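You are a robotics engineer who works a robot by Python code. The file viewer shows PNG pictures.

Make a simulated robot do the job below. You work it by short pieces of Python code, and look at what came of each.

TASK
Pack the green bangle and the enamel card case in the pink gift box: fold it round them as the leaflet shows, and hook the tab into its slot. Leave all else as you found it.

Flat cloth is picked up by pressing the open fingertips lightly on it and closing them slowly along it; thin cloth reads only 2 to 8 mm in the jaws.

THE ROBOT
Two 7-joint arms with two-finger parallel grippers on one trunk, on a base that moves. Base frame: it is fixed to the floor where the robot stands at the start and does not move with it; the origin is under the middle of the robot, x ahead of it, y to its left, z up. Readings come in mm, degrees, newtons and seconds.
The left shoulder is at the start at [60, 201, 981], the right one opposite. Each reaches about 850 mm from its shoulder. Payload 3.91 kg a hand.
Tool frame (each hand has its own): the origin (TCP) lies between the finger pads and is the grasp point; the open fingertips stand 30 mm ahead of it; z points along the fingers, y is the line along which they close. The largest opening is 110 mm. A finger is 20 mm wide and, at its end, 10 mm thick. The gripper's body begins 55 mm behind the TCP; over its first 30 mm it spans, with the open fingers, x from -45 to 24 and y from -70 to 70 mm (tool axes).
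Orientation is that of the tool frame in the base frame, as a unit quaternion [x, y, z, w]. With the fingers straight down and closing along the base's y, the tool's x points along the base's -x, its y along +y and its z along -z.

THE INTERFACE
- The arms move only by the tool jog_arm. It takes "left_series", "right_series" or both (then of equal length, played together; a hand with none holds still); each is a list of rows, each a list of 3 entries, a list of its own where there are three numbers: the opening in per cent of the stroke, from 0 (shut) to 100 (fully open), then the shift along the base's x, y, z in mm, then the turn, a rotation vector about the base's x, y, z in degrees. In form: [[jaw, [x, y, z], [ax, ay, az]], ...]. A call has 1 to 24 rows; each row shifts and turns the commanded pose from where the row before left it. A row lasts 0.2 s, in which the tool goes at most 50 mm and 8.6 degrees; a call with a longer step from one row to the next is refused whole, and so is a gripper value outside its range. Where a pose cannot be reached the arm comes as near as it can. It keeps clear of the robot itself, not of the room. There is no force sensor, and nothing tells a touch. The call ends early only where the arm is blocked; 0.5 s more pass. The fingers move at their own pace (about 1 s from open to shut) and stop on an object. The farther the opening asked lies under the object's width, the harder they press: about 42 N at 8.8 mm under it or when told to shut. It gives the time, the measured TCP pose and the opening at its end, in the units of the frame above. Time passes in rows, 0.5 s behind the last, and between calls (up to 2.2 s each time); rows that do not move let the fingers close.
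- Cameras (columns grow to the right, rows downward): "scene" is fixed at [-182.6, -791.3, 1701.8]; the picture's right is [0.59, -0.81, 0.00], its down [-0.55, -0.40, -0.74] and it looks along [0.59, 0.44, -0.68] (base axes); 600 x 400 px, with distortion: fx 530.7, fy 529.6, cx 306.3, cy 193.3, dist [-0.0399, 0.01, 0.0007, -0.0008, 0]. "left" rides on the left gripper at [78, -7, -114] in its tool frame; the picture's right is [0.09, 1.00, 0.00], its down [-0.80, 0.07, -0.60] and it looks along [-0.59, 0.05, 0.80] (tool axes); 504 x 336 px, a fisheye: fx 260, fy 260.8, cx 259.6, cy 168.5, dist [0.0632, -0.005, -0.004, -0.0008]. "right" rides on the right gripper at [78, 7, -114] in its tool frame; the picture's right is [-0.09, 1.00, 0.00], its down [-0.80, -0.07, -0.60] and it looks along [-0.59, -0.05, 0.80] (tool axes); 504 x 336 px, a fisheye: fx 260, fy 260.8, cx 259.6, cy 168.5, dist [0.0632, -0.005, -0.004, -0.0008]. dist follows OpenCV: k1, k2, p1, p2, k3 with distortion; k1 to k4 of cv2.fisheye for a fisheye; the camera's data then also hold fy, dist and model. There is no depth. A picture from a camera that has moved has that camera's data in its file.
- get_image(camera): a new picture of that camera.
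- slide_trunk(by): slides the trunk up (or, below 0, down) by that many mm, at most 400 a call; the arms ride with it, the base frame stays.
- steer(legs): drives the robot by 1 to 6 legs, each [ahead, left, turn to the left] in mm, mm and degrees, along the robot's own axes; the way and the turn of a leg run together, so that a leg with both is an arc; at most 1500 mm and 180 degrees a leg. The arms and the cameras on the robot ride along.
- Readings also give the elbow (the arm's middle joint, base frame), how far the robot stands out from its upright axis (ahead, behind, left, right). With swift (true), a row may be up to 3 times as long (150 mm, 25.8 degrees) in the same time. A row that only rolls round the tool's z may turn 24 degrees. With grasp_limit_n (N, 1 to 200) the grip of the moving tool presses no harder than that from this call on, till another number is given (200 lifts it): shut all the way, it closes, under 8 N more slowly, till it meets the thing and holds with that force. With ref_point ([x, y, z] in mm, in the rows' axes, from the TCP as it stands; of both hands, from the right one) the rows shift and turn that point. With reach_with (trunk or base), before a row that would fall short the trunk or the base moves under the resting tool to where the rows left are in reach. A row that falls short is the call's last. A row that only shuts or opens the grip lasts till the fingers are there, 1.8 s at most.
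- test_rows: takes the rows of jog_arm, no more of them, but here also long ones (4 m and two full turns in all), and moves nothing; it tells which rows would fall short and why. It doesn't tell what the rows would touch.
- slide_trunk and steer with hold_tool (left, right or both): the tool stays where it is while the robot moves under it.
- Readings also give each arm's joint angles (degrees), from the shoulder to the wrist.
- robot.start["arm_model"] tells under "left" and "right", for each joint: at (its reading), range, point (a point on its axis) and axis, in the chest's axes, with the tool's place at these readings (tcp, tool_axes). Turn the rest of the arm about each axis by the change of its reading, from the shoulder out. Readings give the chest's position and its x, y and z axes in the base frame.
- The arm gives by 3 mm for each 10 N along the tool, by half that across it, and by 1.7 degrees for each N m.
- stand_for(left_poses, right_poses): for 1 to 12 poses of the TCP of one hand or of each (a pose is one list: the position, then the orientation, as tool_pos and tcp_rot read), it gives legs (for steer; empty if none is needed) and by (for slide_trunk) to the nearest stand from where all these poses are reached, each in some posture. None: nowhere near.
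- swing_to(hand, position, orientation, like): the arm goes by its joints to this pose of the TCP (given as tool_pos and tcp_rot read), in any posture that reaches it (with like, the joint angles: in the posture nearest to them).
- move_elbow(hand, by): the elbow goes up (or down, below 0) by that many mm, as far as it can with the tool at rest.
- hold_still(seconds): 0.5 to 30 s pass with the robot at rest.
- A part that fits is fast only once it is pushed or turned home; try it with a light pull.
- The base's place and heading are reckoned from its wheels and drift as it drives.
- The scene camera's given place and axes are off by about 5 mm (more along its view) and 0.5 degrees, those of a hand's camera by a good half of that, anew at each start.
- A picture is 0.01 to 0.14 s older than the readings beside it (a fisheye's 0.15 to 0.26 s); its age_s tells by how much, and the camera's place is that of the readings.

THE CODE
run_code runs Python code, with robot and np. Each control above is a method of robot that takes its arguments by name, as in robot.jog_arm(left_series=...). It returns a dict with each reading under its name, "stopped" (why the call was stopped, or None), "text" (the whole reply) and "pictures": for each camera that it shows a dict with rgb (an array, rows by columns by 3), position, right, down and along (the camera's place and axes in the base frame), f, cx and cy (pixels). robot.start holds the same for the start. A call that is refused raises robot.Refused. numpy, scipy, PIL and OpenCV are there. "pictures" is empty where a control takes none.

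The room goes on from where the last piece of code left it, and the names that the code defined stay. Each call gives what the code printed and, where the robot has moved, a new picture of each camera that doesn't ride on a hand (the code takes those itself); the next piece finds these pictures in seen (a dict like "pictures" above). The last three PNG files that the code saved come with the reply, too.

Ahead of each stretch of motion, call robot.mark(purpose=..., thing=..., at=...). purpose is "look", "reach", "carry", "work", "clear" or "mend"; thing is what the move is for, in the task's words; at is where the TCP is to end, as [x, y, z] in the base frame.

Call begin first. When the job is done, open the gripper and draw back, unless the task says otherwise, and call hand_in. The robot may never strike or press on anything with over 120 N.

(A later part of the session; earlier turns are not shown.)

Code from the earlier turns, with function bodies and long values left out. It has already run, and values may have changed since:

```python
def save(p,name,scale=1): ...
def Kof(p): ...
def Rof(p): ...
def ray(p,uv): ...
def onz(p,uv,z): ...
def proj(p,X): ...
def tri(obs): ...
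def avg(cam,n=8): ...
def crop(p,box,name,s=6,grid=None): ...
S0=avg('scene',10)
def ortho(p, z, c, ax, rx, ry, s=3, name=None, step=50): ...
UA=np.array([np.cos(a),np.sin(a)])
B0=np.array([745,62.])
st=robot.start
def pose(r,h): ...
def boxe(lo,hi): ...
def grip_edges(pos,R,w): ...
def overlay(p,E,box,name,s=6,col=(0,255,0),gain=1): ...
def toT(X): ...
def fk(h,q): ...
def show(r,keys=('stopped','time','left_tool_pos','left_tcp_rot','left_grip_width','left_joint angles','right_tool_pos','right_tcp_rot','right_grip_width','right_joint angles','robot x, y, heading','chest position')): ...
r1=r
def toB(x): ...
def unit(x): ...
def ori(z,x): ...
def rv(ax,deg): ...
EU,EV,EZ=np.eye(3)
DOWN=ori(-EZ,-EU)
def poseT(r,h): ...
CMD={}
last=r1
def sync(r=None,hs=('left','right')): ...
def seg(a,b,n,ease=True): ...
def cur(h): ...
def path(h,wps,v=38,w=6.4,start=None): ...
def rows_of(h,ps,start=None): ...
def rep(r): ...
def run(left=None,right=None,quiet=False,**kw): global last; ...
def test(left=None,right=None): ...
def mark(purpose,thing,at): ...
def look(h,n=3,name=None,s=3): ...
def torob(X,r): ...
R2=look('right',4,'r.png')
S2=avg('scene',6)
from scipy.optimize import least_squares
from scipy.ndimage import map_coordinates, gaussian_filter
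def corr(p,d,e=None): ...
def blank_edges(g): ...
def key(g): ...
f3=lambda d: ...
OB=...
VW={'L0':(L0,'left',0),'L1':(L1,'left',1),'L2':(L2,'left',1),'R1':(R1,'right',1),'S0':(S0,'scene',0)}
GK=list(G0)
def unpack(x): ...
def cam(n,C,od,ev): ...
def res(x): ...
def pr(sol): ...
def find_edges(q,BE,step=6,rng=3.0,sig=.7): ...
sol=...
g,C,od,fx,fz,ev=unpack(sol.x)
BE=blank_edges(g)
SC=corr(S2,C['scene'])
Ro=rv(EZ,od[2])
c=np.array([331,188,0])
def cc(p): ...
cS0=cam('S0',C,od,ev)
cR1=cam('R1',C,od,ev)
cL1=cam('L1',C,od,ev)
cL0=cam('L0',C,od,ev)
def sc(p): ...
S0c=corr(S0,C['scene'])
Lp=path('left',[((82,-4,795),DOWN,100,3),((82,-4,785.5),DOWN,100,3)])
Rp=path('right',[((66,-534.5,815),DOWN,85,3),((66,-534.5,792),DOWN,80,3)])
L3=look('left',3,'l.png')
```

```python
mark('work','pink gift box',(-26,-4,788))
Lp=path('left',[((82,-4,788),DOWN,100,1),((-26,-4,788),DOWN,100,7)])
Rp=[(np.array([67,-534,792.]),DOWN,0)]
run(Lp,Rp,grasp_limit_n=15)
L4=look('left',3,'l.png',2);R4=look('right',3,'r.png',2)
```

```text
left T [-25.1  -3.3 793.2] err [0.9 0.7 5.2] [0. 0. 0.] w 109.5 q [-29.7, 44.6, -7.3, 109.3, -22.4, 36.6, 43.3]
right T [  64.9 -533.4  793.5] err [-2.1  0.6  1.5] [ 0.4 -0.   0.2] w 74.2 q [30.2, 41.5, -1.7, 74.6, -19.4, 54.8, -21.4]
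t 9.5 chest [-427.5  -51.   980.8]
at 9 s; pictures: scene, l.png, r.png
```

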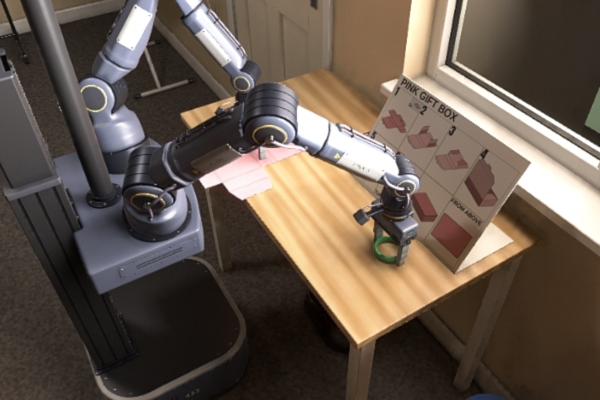

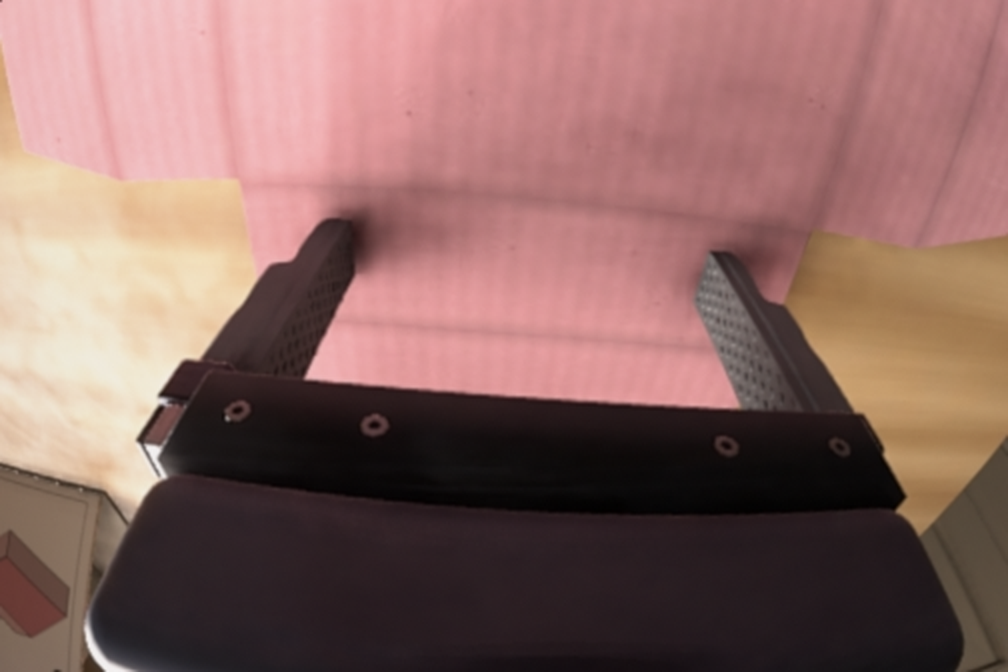

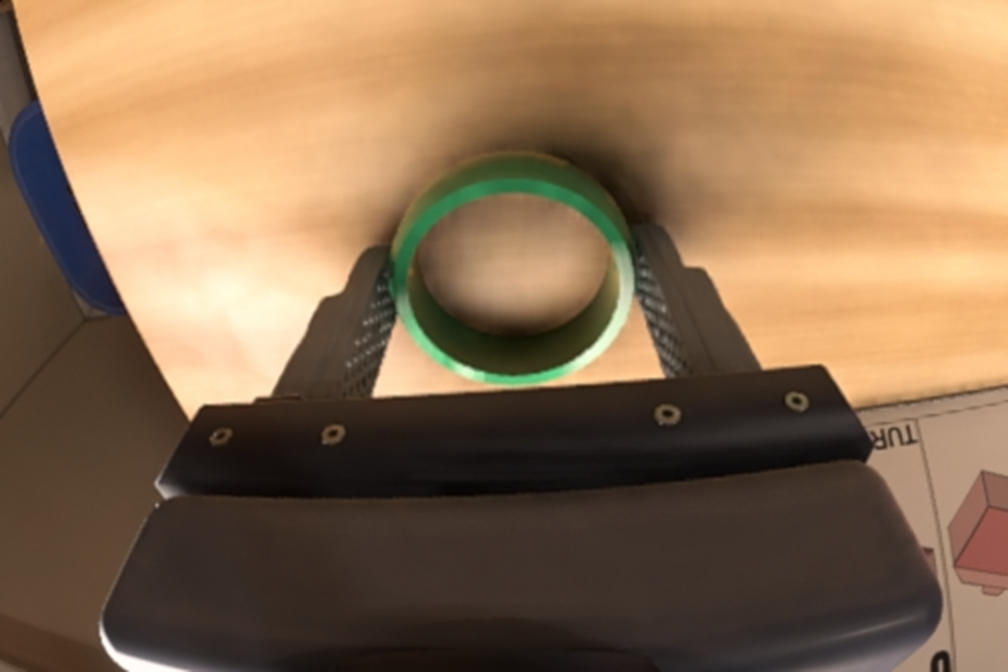

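```python
VW['L3']=(L3,'left',1)
OB['L3']=f3(dict(fbr=(31,205),wbr=(178,249),bbr=(357,243),bbl=(1226,324),wbl=(1388,353)))
res0=res
def res2(x): return np.r_[res0(x),(x[GK.index('z')]-763)/.7]
xx=np.r_[sol.x,np.zeros(6)]
g,C,od,fx,fz,ev=unpack(xx); BE=blank_edges(g)
sol=least_squares(res2,xx,loss='soft_l1',f_scale=1); pr(sol)
g,C,od,fx,fz,ev=unpack(sol.x); G=dict(g); G['s0']=19.; G['s1']=24.
SC=corr(S2,C['scene']); Ro=rv(EZ,od[2]); c=np.array([331,188,0]); SC['position']=c+Ro@(SC['position']-c)+[od[0],od[1],0]; SC['right'],SC['down'],SC['along']=Rof(SC)@Ro.T
def fitflat(views,init):
    x=np.array(init,float)
    for it,rng in enumerate((6,3,2)):
        gg=dict(G,u0=x[0],v0=x[1],yaw=x[2]); ED=[(q,)+e for q in views for e in find_edges(q,blank_edges(gg),rng=rng)]
        def f(x):
            BE=blank_edges(dict(G,u0=x[0],v0=x[1],yaw=x[2]))
            return np.concatenate([((proj(q,BE[i][1]+ts[:,None]*(BE[i][2]-BE[i][1]))-uv)*nn).sum(1) for q,i,ts,uv,nn in ED])
        s=least_squares(f,x,loss='soft_l1',f_scale=.7); x=s.x
    print(x.round(2),'n',len(s.fun),'med',np.median(np.abs(s.fun)).round(2)); return x
bp=fitflat([cc(L4)],[-105,-4,0.01])
print('edge L0',toT(onz(cam('L0',C,od,ev),np.array([(620,0),(1000,185),(1370,375)])/7+[149.5,99.5],761.5)).round(1))
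```

```text
{'u0': (-3.7, 0.8), 'v0': (-3.8, 0.6), 'yaw': (0.0, 0.2), 'z': (762.6, 0.8), 'a': (91.2, 0.4), 'b': (61.0, 0.4), 'bs': (59.5, 0.4), 'w': (91.1, 0.3), 'hs': (46.9, 0.3), 'fs': (45.4, 0.3), 'tp': (14.1, 0.3), 'hb': (49.2, 0.3), 'll': (123.8, 0.6), 'lt': (26.3, 0.5), 'ch': (30.3, 0.9), 'tl': (14.3, 0.8), 'tw0': (21.7, 1.3), 'tw1': (16.2, 0.9), 'hf': (48.1, 0.4), 's0': (19.1, 0.7), 's1': (19.2, 0.7), 'sw': (20.3, 1.3)}
{'left': array([-1.44,  1.71,  1.96,  0.15,  0.15,  0.11]), 'right': array([ 1.02,  2.97, -1.68, -0.01, -0.48,  0.01]), 'scene': array([-1.02, -3.06, -4.  , -0.05,  0.19, -0.66])} [7.52 1.58 0.12] 9.399283074408334 27.453691203460302 51.080019189394555
[-106.19   -5.08    0.06] n 96 med 0.23
edge L0 [[-138.2 -127.9  761.5]
 [-138.9  -44.9  761.5]
 [-140.1   50.2  761.5]]
at 9 s; pictures: none, as the robot has not moved
```

```python
mark('carry','green bangle',(-105,40,794))
LW=rv(EV,-20)@DOWN
Lp=path('left',[((-33,-4,788),DOWN,100,2),((-33,-4,800),DOWN,100,1),((-60,120,870),DOWN,80,4),((-90,260,900),LW,50,4)])
Rp=path('right',[((60,-530,840),DOWN,0,3),((-100,20,845),DOWN,0,14),((-105,40,815),DOWN,0,2)])
test(Lp+[Lp[-1]]*(len(Rp)-len(Lp)),Rp)
run(Lp,Rp)
R5=look('right',3,'r.png',2); L5=look('left',3,'l.png',2)
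bp=fitflat([cc(R5)],[-113,-5,0.06])
```

```text
every row is in reach
left T [-89.7 259.  900.8] err [ 0.3 -1.   0.8] [ 0.1  0.3 -0.1] w 56.5 q [-6.8, -5.0, -21.5, 133.2, -30.7, 30.0, 5.3]
right T [-106.6   45.4  818.1] err [-1.6  5.4  3.1] [-0.1  0.1  0. ] w 0.0 q [-42.8, 49.5, 6.7, 105.4, -27.1, 44.1, 70.6]
t 16.2 chest [-427.4  -48.1  981.6]
[-110.47   -4.48    0.43] n 156 med 0.35
at 16 s; pictures: scene, r.png, l.png
```

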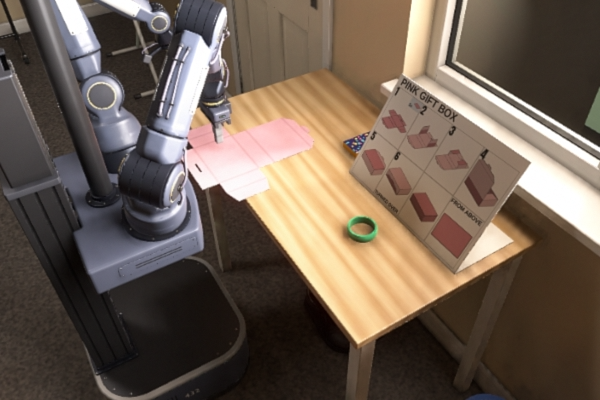

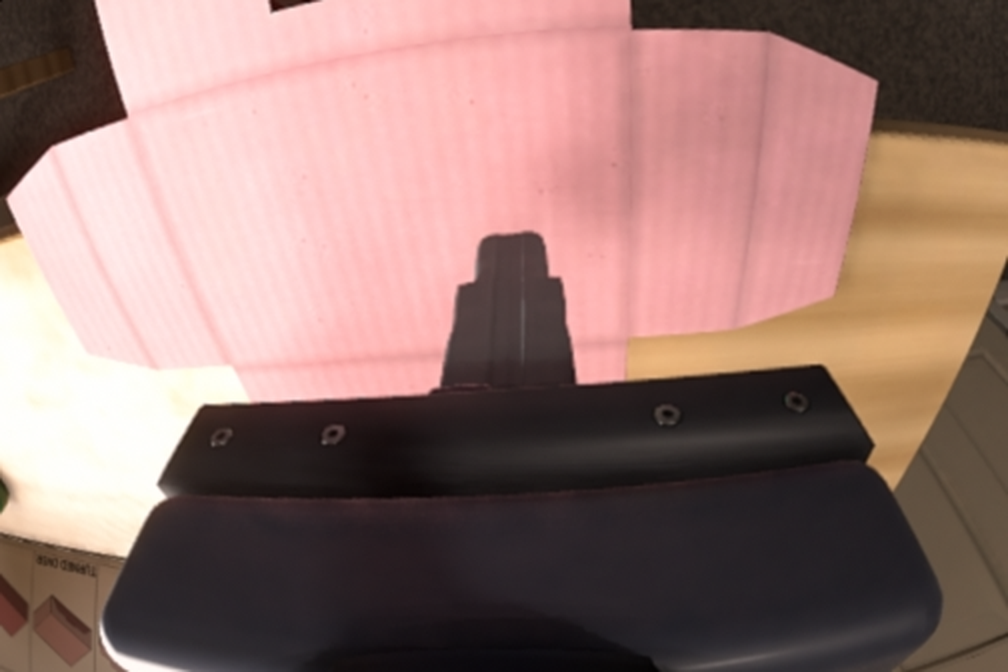

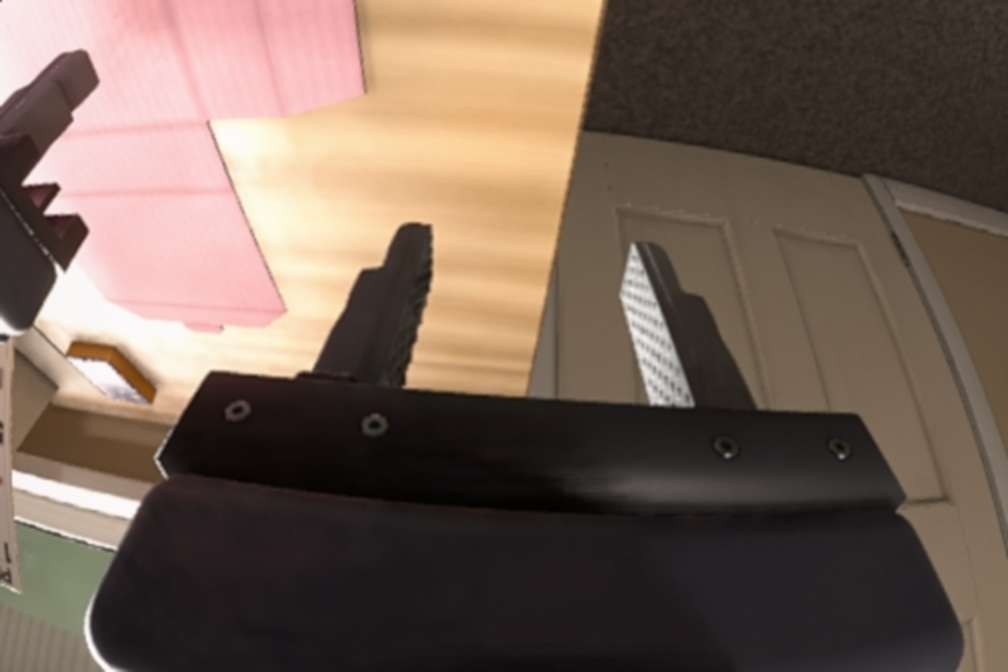

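```python
S3=avg('scene',6)
im=S3['rgb'].astype(int); m=(im[...,1]>im[...,0]+15)&(im[...,1]>im[...,2]+10); m[:200]=0; m[:,450:]=0
ys,xs=np.nonzero(m); c_new=((xs.min()+xs.max())/2,(ys.min()+ys.max())/2)
im=S0['rgb'].astype(int); m=(im[...,1]>im[...,0]+15)&(im[...,1]>im[...,2]+10); m[:200]=0; m[:,450:]=0
ys,xs=np.nonzero(m); c_old=((xs.min()+xs.max())/2,(ys.min()+ys.max())/2)
a_,b_=toT(onz(SC,[c_new,c_old],772)); print(a_,b_)
bg=a_[:2]-b_[:2]+[66,-534.5]; print(bg)
mark('mend','green bangle',(bg[0],bg[1]-33,830))
Rp=path('right',[((-90,0,845),DOWN,10,2),((bg[0],bg[1]-33,835),DOWN,30,12)])
run(None,Rp)
R6=look('right',3,'r.png',2)
ortho(cc(R6),783,B0,UA,(-40,130),(-560,-330),5,'c.png',20)
```

```text
[  53.72818262 -442.9193519   772.        ] [  70.01500615 -530.83163942  772.        ]
[  49.71317647 -446.58771248]
left T [-90.9 258.6 900.9] err [-0.9 -1.4  0.9] [-0.  -0.1 -0.1] w 59.8 q [-6.7, -5.3, -21.7, 133.5, -30.5, 29.6, 4.7]
right T [  47.7 -476.2  836.2] err [-2.   3.4  1.2] [-0.1 -0.   0.3] w 33.1 q [24.7, 32.7, -0.4, 86.0, -22.1, 54.4, -13.4]
t 20.4 chest [-428.4  -49.   981.6]
at 20 s; pictures: scene, r.png, c.png
```

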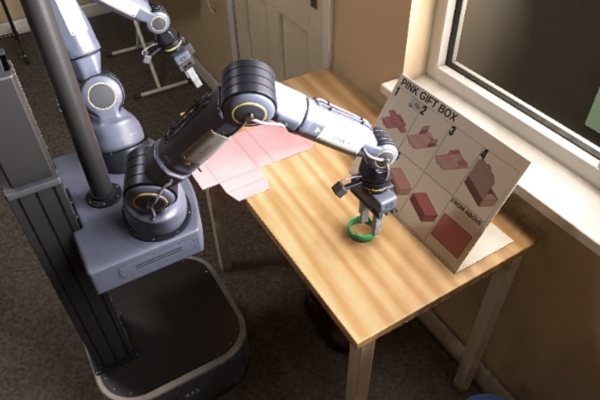

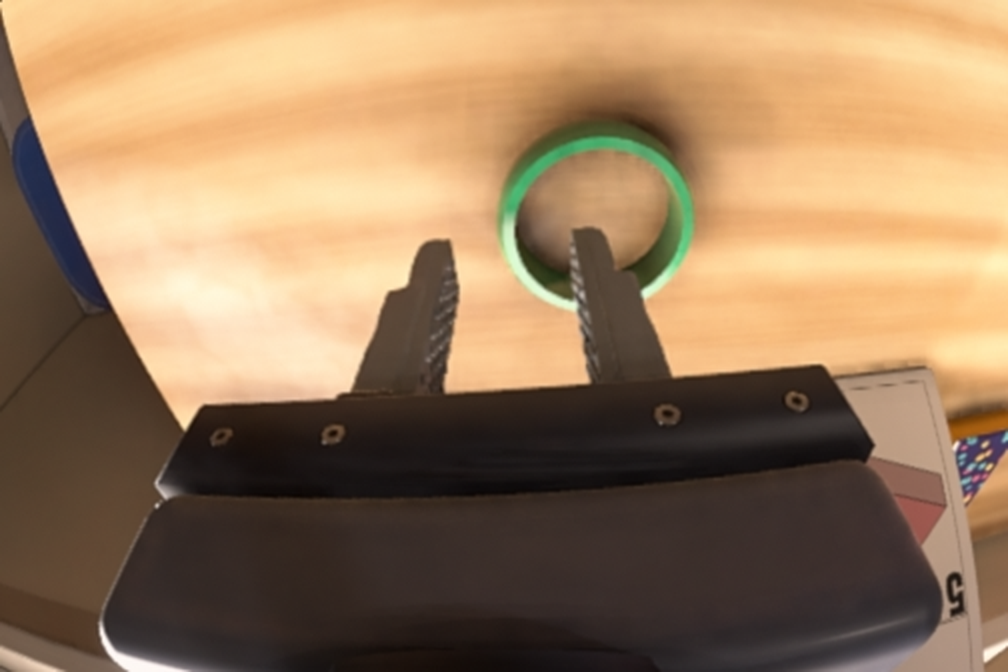

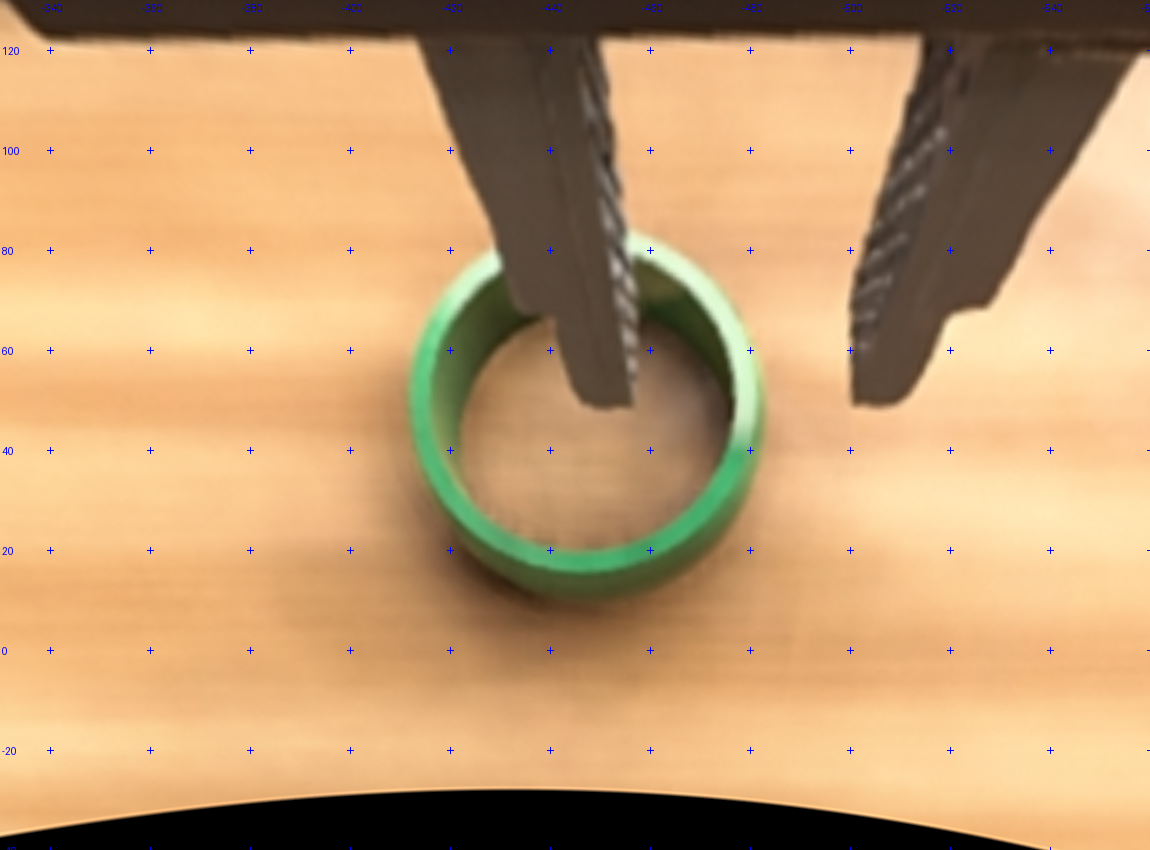

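```python
def err(h): return poseT(last,h)[0]-CMD[h][0]
e=err('right'); tg=np.array([50.3,-479.5,793.5])-e*[1,.7,1]
mark('mend','green bangle',tg)
Rp=path('right',[(tg,DOWN,25,4)]); Rp+=[(tg,DOWN,0)]
run(None,Rp,grasp_limit_n=25)
```

```text
left T [-90.7 257.9 901.5] err [-0.7 -2.1  1.5] [ 0.1  0.1 -0.1] w 56.3 q [-6.8, -5.1, -21.5, 133.2, -30.6, 30.0, 5.1]
right T [  50.2 -480.6  794.2] err [-2.2  1.2  1.9] [-0.2 -0.   0.3] w 6.1 q [25.9, 37.5, -1.3, 85.9, -22.7, 49.3, -13.2]
t 23.7 chest [-428.4  -49.1  981.6]
at 24 s; pictures: scene
```

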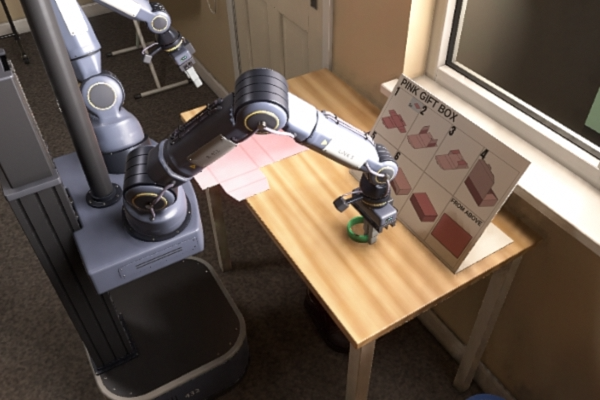

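```python
mark('carry','green bangle',(-104,5.5,795))
Rp=path('right',[((45,-470,825),DOWN,0,3),((-100,-5,825),DOWN,0,14),((-102,2,805),DOWN,0,2)])
run(None,Rp)
R7=look('right',3,'r.png',2)
```

```text
left T [-90.5 258.7 901.2] err [-0.5 -1.3  1.2] [ 0.1  0.1 -0.1] w 59.3 q [-6.6, -5.0, -21.4, 133.3, -30.9, 29.8, 5.4]
right T [-103.7    3.3  806.8] err [-1.7  1.3  1.8] [-0.2 -0.   0.4] w 6.1 q [-40.6, 46.7, 3.3, 111.4, -27.6, 39.4, 67.0]
t 29.1 chest [-427.2  -47.3  980.4]
at 29 s; pictures: scene, r.png
```

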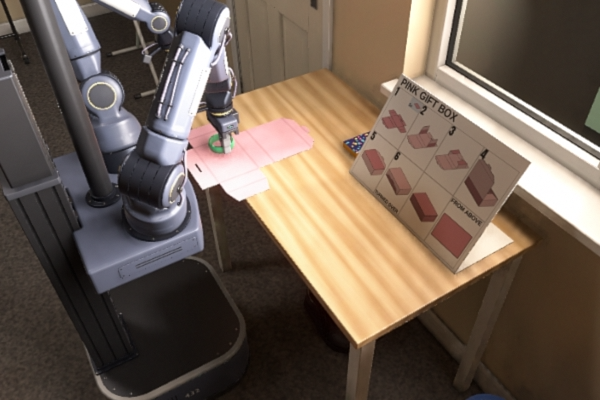

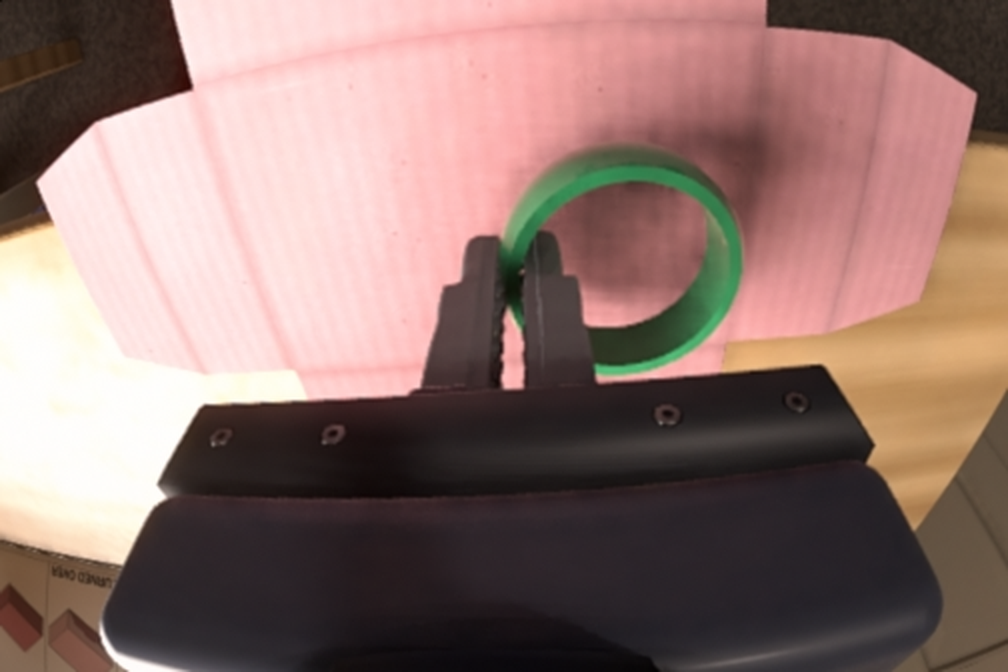

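```python
L6=look('left',6)
ortho(cc(L6),780,B0,UA,(130,380),(-330,-60),3,'a.png',20)
ortho(cc(R6),780,B0,UA,(130,380),(-330,-60),3,'b.png',20)
overlay(L6,[],(0,140,110,240),'c.png',9)
```

```text
at 29 s; pictures: a.png, b.png, c.png
```

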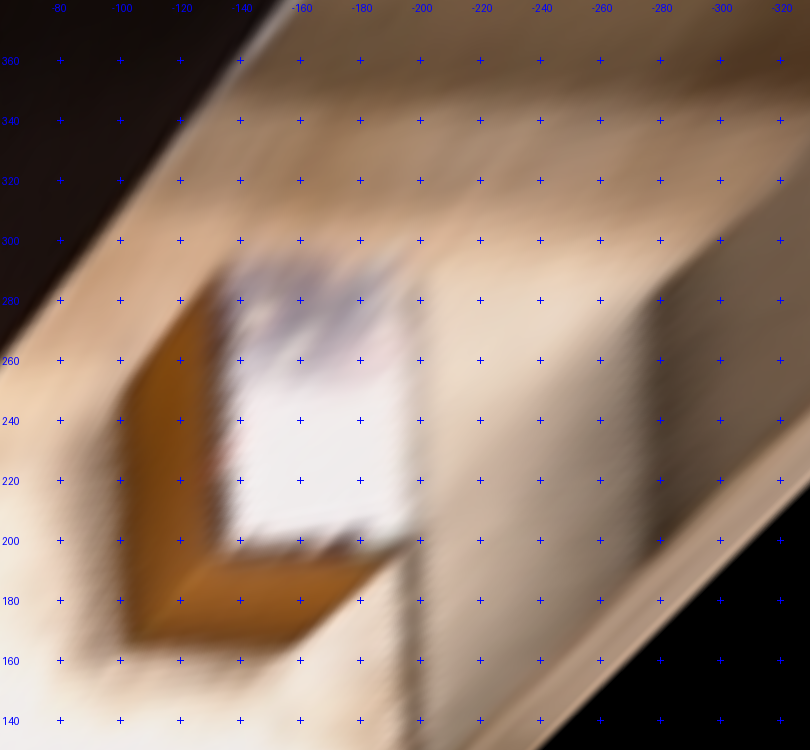

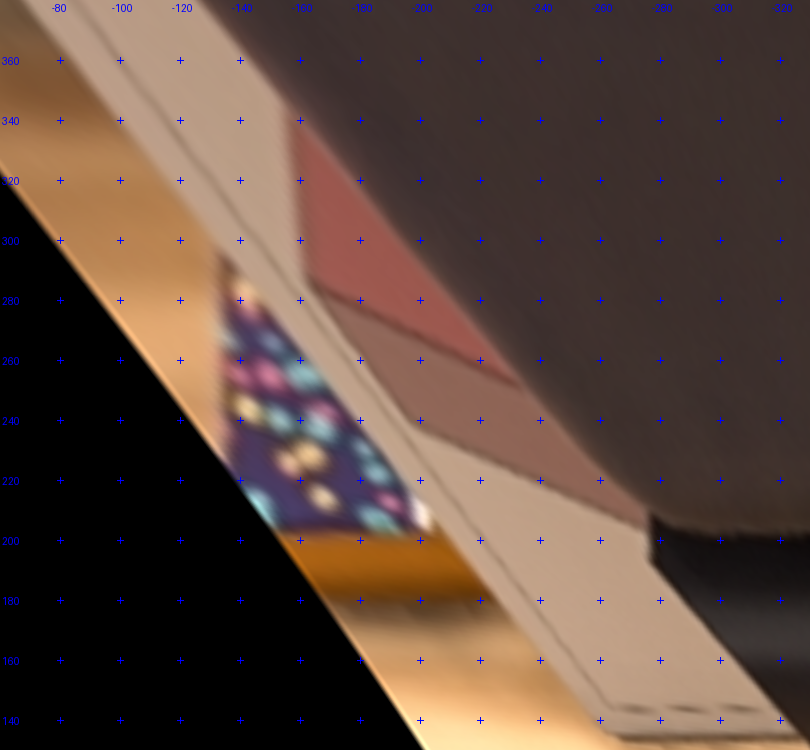

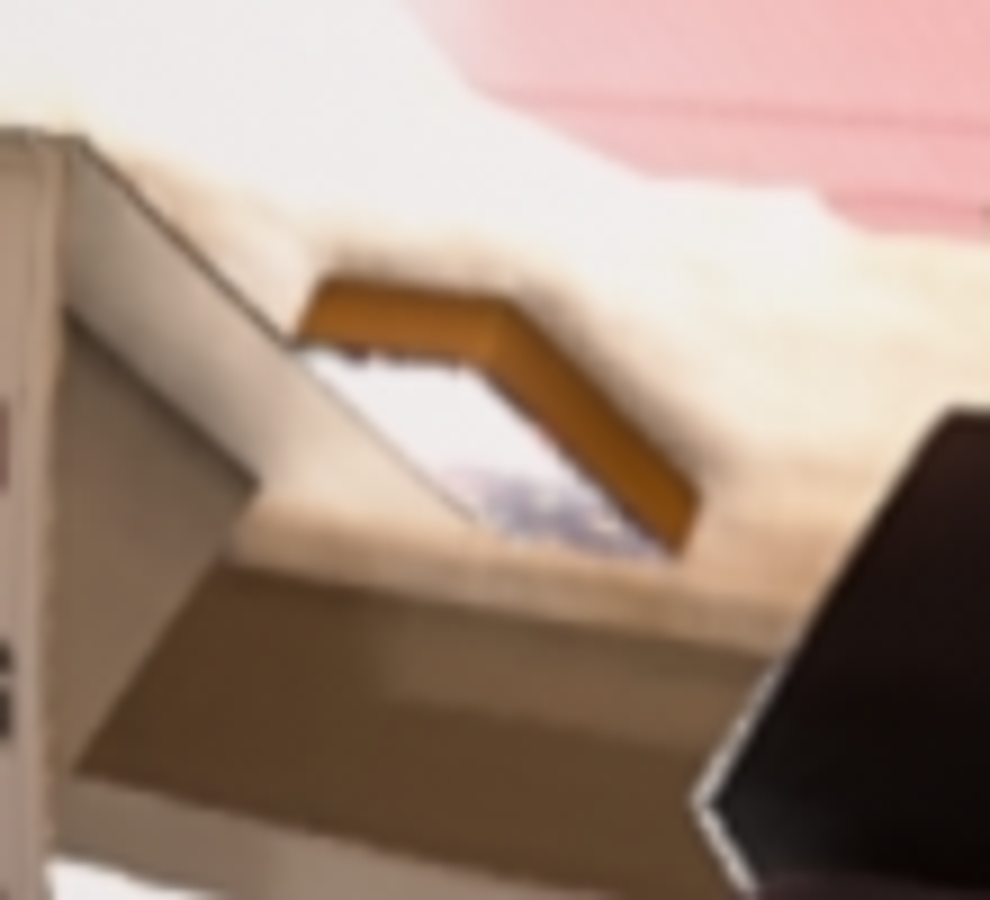

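```python
mark('carry','green bangle',(-103,4,794))
tg=np.array([-102,3.5,793.7])
run(None,path('right',[(tg,DOWN,0,2)])+[(tg,DOWN,22)],quiet=True)
CT=rv(EV,-25)@DOWN
gc=np.array([253,-167,768.5])-30*CT[:,2]; hv=gc-65*CT[:,2]
mark('reach','enamel card case',hv)
Rp=path('right',[((-102,3.5,835),DOWN,25,2),(hv,CT,78,11)])
test(None,Rp+path('right',[(gc,CT,78),(gc+[0,0,40],CT,78),((-115,-50,797),CT,78)],start=Rp[-1],v=200,w=90))
run(None,Rp)
R8=look('right',3,'r.png',2)
ortho(cc(R8),780,B0,UA,(130,380),(-330,-60),3,'b.png',20)
print(last['right_elbow'],toT(last['right_elbow']))
```

```text
every row is in reach
left T [-89.9 258.5 900.2] err [ 0.1 -1.5  0.2] [0.  0.3 0.1] w 54.5 q [-6.7, -5.3, -21.4, 133.3, -30.7, 30.2, 5.3]
right T [ 213.  -165.2  857.8] err [0.1 1.8 3.2] [-0.3  0.1  0.1] w 86.0 q [-12.4, 49.1, -1.7, 78.4, -38.4, 36.6, 35.0]
t 33.9 chest [-426.8  -47.7  980.1]
[528.1, -147.2, 1208.1] [[-117.91655063 -277.31919711 1208.1       ]]
at 34 s; pictures: scene, r.png, b.png
```

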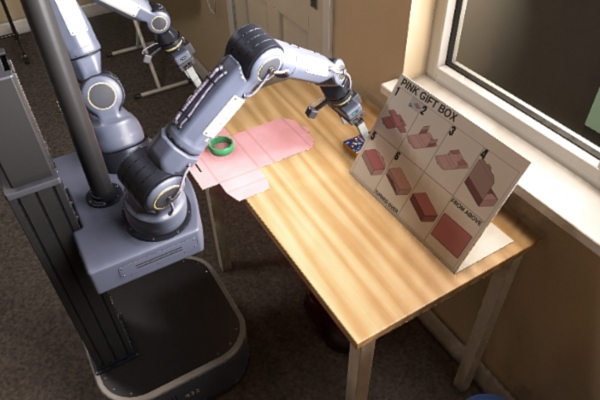

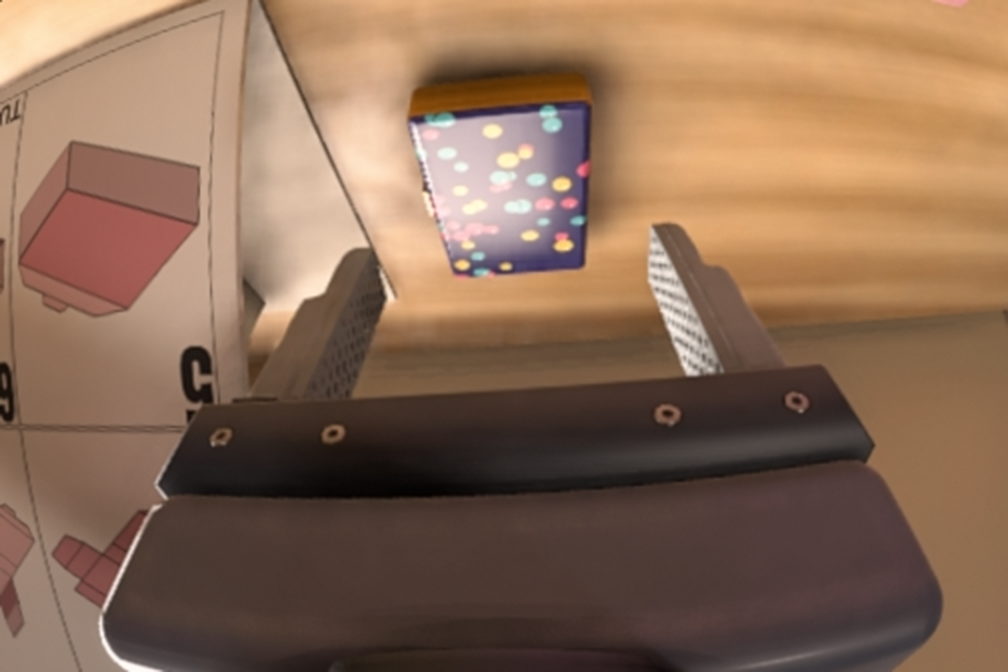

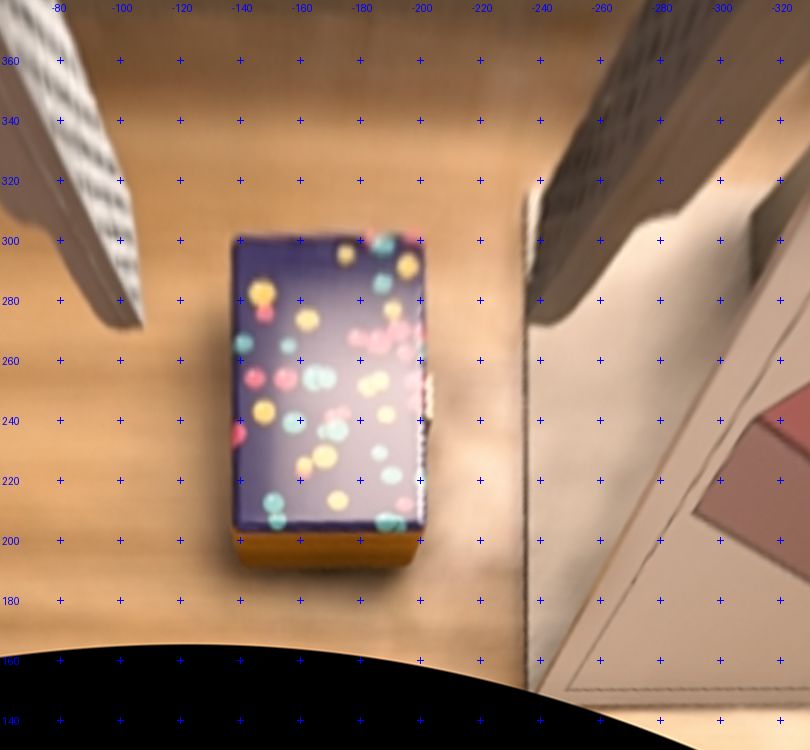

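```python
gc=np.array([254,-169,768.5])-30*CT[:,2]-[0,1.3,2.2]
mark('reach','enamel card case',gc)
run(None,path('right',[(gc,CT,76,4)])+[(gc,CT,0)],grasp_limit_n=30)
R9=look('right',3,'r.png',2)
```

```text
left T [-89.7 258.6 900.1] err [ 0.3 -1.4  0.1] [0.  0.3 0.1] w 54.5 q [-6.7, -5.2, -21.4, 133.3, -30.7, 30.2, 5.3]
right T [ 239.5 -168.8  795.5] err [-1.8  1.5  2. ] [-0.2 -0.   0.1] w 68.2 q [-9.9, 58.4, -3.0, 72.3, -38.9, 31.9, 34.5]
t 36.5 chest [-426.7  -47.6  980.1]
at 37 s; pictures: scene, r.png
```

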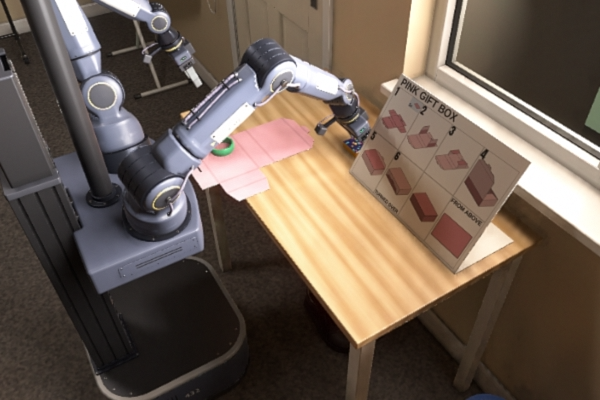

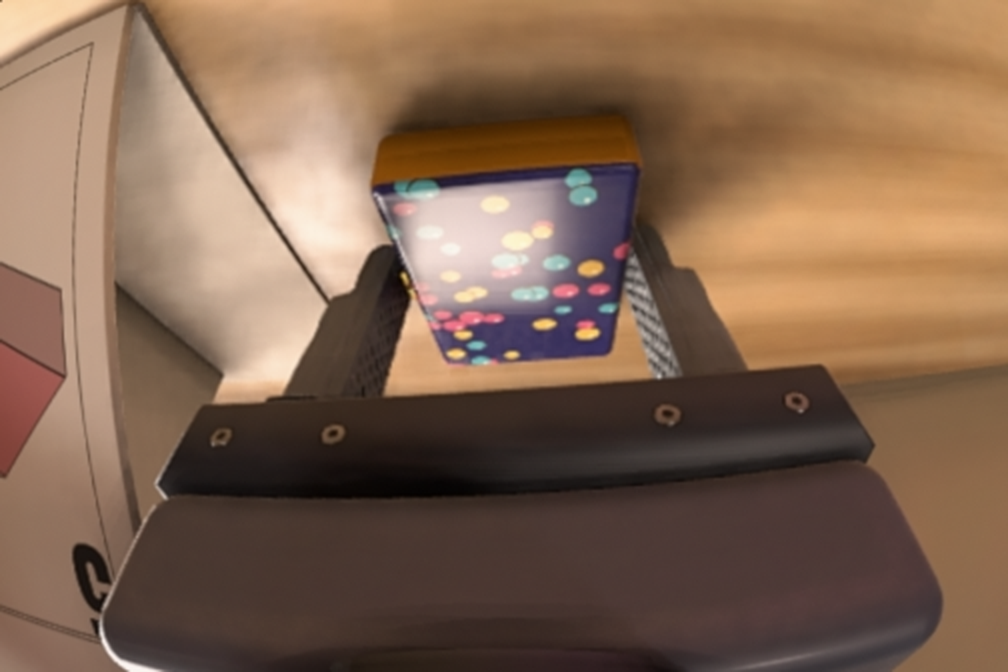

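```python
mark('carry','enamel card case',(-120,-53,795))
Rp=path('right',[(gc+[-12,6,28],CT,0,3),((-110,-56,822),CT,0,12),((-119,-53.5,806),CT,0,2)])
run(None,Rp)
R10=look('right',3,'r.png',2)
bp=fitflat([cc(R10)],bp)
ortho(cc(R10),763,B0,UA,(-240,0),(-220,220),3.5,'b.png',20)
```

```text
left T [-89.9 258.9 900.1] err [ 0.1 -1.1  0.1] [0.  0.3 0.1] w 54.5 q [-6.7, -5.1, -21.4, 133.1, -30.7, 30.2, 5.2]
right T [-122.1  -52.   808.6] err [-3.1  1.5  2.6] [-0.2 -0.   0.1] w 68.2 q [-82.7, 48.9, -37.3, 134.3, -45.1, 6.5, 96.2]
t 40.5 chest [-427.6  -47.2  980.1]
[-110.64   -4.43    0.46] n 124 med 0.44
at 40 s; pictures: scene, r.png, b.png
```

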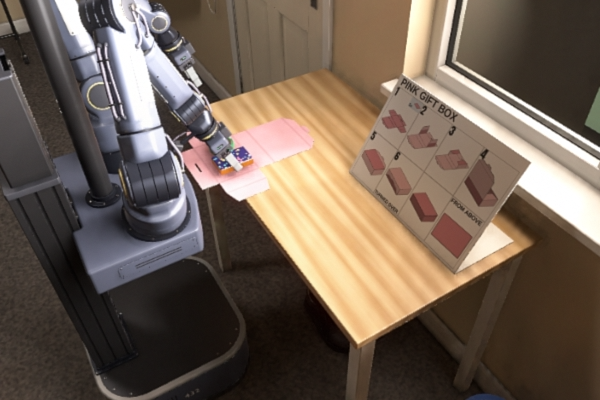

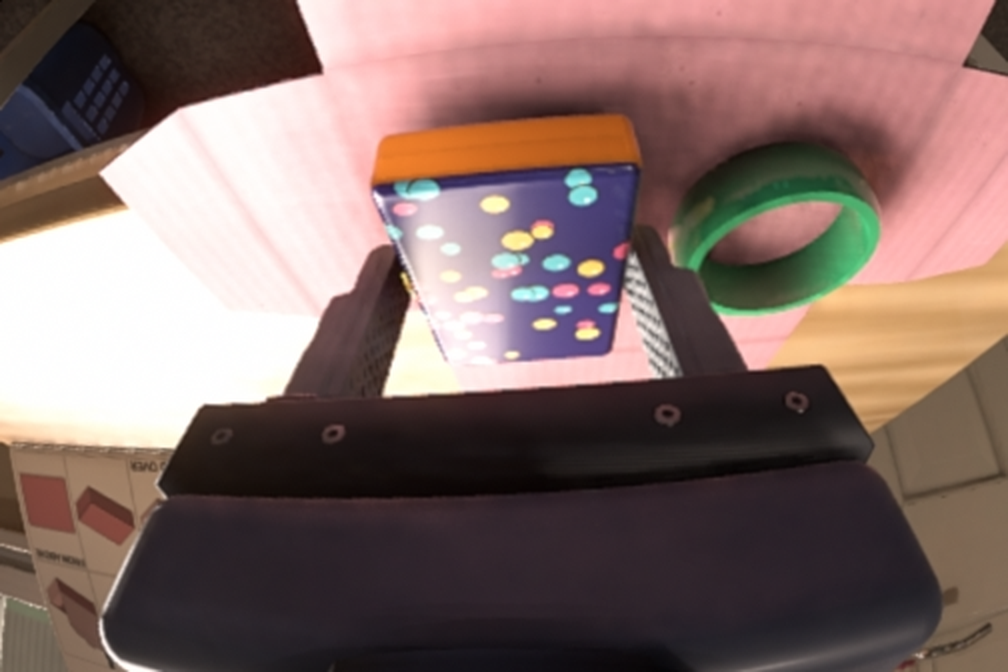

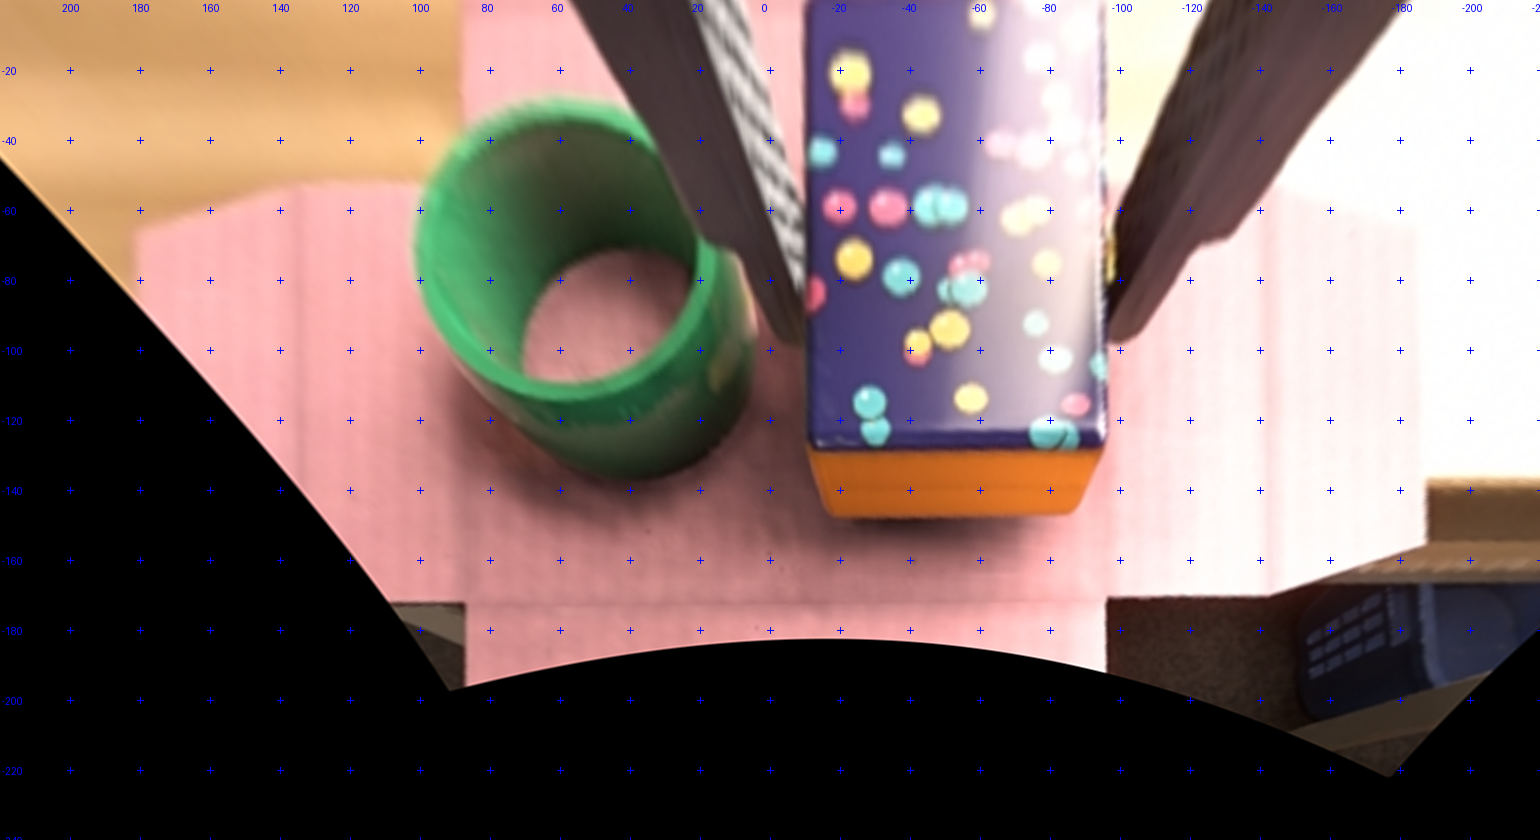

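```python
tg=np.array([-118,-53.5,794.6])
mark('carry','enamel card case',tg)
run(None,path('right',[(tg,CT,0,2)])+[(tg,CT,69)],quiet=True)
mark('clear','enamel card case',(-120,-90,850))
run(None,path('right',[((-120,-53.5,828),CT,69,2),((-118,-110,860),CT,40,2)]))
R11=look('right',3,'r.png',2)
bp=fitflat([cc(R11)],bp)
SIDE={'right':-1,'left':1}
def sidepose(h,t1,t2,s=22,du=0,lift=0,bp_=None,onwall=False,off=0):
    u0,v0,yaw=bp if bp_ is None else bp_; sg=SIDE[h]
    d1=np.array([0,sg*np.cos(np.radians(t1)),np.sin(np.radians(t1))]); d2=np.array([0,sg*np.cos(np.radians(t1+t2)),np.sin(np.radians(t1+t2))])
    n2=np.array([0,-sg*np.sin(np.radians(t1+t2)),np.cos(np.radians(t1+t2))])
    p=np.array([0,sg*G['a'],762.3+lift])+(d1*s if onwall else d1*G['hs']+d2*s)+[-62.5+du,0,0]+n2*off
    Ry=rv(EZ,yaw+1e-9); return Ry@p+[u0,v0,0],Ry@ori(EU,-d2)
def emu(h,lst,off): return [(np.array(p)+off,R,j) for p,R,j in lst]
off=np.array([293,-43,0])
def sp(h,a): return [sidepose(h,t1,t2,du=du)+(10,) for t1,t2,du in a]
A=[(0,0,-70),(0,0,0),(30,0,0),(60,0,0),(90,0,0),(90,30,0),(90,60,0),(90,90,0),(90,110,0),(90,125,0)]
test(emu('left',sp('left',A),off),emu('right',sp('right',A),off))
A=[(0,0,-70),(0,0,0),(30,0,0),(60,0,0),(90,0,0),(100,0,0),(110,0,0),(120,0,0)]
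test(emu('left',sp('left',A),off),emu('right',sp('right',A),off))
```

```text
left T [-90.1 258.8 900.2] err [-0.1 -1.2  0.2] [0.  0.3 0.1] w 54.5 q [-6.7, -5.0, -21.4, 133.2, -30.7, 30.1, 5.2]
right T [-118.1 -111.4  861.9] err [-0.1 -1.4  1.9] [-0.1  0.1  0.1] w 44.5 q [-77.3, 27.8, -38.8, 140.0, -51.4, 18.1, 87.7]
t 44.1 chest [-428.   -48.3  981.1]
[-111.5    -5.35    0.51] n 194 med 0.18
every row is in reach
every row is in reach
at 44 s; pictures: scene, r.png
```

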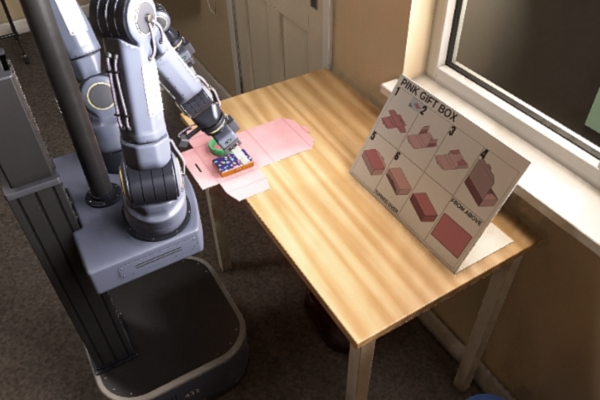

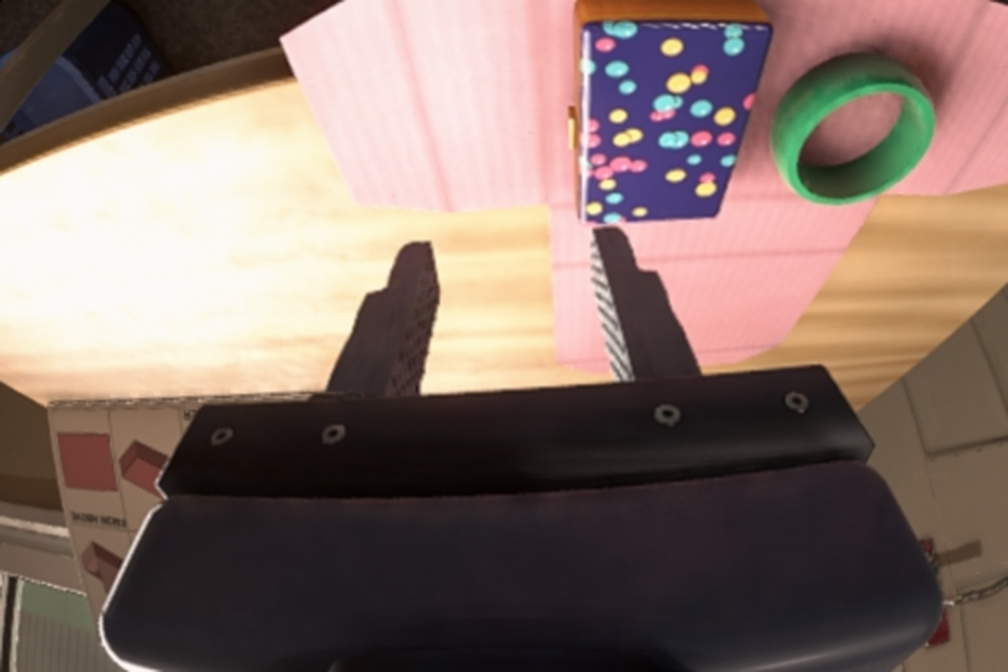

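```python
mark('reach','pink gift box',(-410,-68,862))
before=last
last=robot.steer(legs=[[-292,43,0]]); show(last,('stopped','robot x, y, heading'))
sync(); rep(last)
pl=sidepose('left',0,0,du=-55); prr=sidepose('right',0,0,du=-55)
Lp=path('left',[pl+(25,17)]); Rp=path('right',[prr+(25,17)])
print(len(Lp),len(Rp)); test(Lp,Rp)
L7=look('left',3,'l.png',2); R12=look('right',3,'r.png',2)
```

```text
stopped None
robot x, y, heading [83.6, 338.4, -22.8]
left T [-375.9  299.8  901.2] err [0. 0. 0.] [0. 0. 0.] w 54.5 q [-6.7, -5.0, -21.5, 133.2, -30.5, 29.9, 5.1]
right T [-404.8  -68.4  860.7] err [0. 0. 0.] [0. 0. 0.] w 44.5 q [-77.3, 27.8, -38.8, 139.9, -51.4, 18.1, 87.6]
t 46.1 chest [-715.6   -4.8  981.6]
18 17
Traceback (most recent call last):
  File "code26", line 8, in <module>
    print(len(Lp),len(Rp)); test(Lp,Rp)
                            ~~~~^^^^^^^
  File "code9", line 63, in test
    print(robot.test_rows(**a)['text'])
          ~~~~~~~~~~~~~~~^^^^^
Refused: give rows for one hand, or as many for the one as for the other
at 46 s; pictures: scene
```

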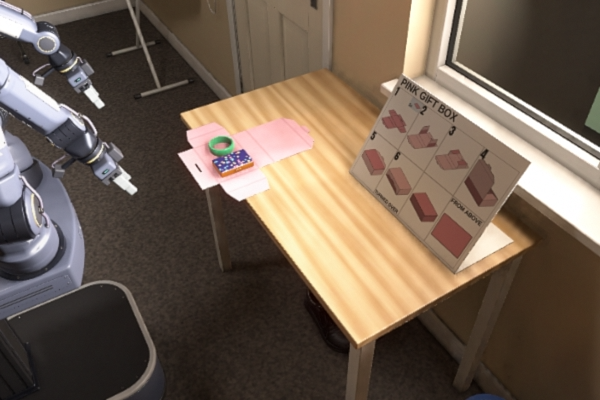

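```python
Lp=path('left',[pl+(25,18)]); Rp=path('right',[prr+(25,18)])
t=robot.test_rows(left_series=rows_of('left',Lp),right_series=rows_of('right',Rp))['text']; print(t)
if 'every row' in t:
    mark('reach','pink gift box',prr[0]); run(Lp,Rp)
    L7=look('left',3,'l.png',3); R12=look('right',3,'r.png',3)
```

```text
every row is in reach
left T [-231.9  153.9  762.2] err [-1.5  0.2 -0.1] [ 0.3  0.1 -0.2] w 27.7 q [32.2, 79.6, 20.8, 124.7, 153.3, 101.9, -139.1]
right T [-227.6 -167.8  762.7] err [-0.1 -1.3  0.4] [-0.2  0.1 -0.1] w 27.8 q [-31.1, 87.3, -34.1, 124.3, 24.0, -102.8, 113.1]
t 51.1 chest [-714.4   -4.8  967.8]
at 51 s; pictures: scene, l.png, r.png
```

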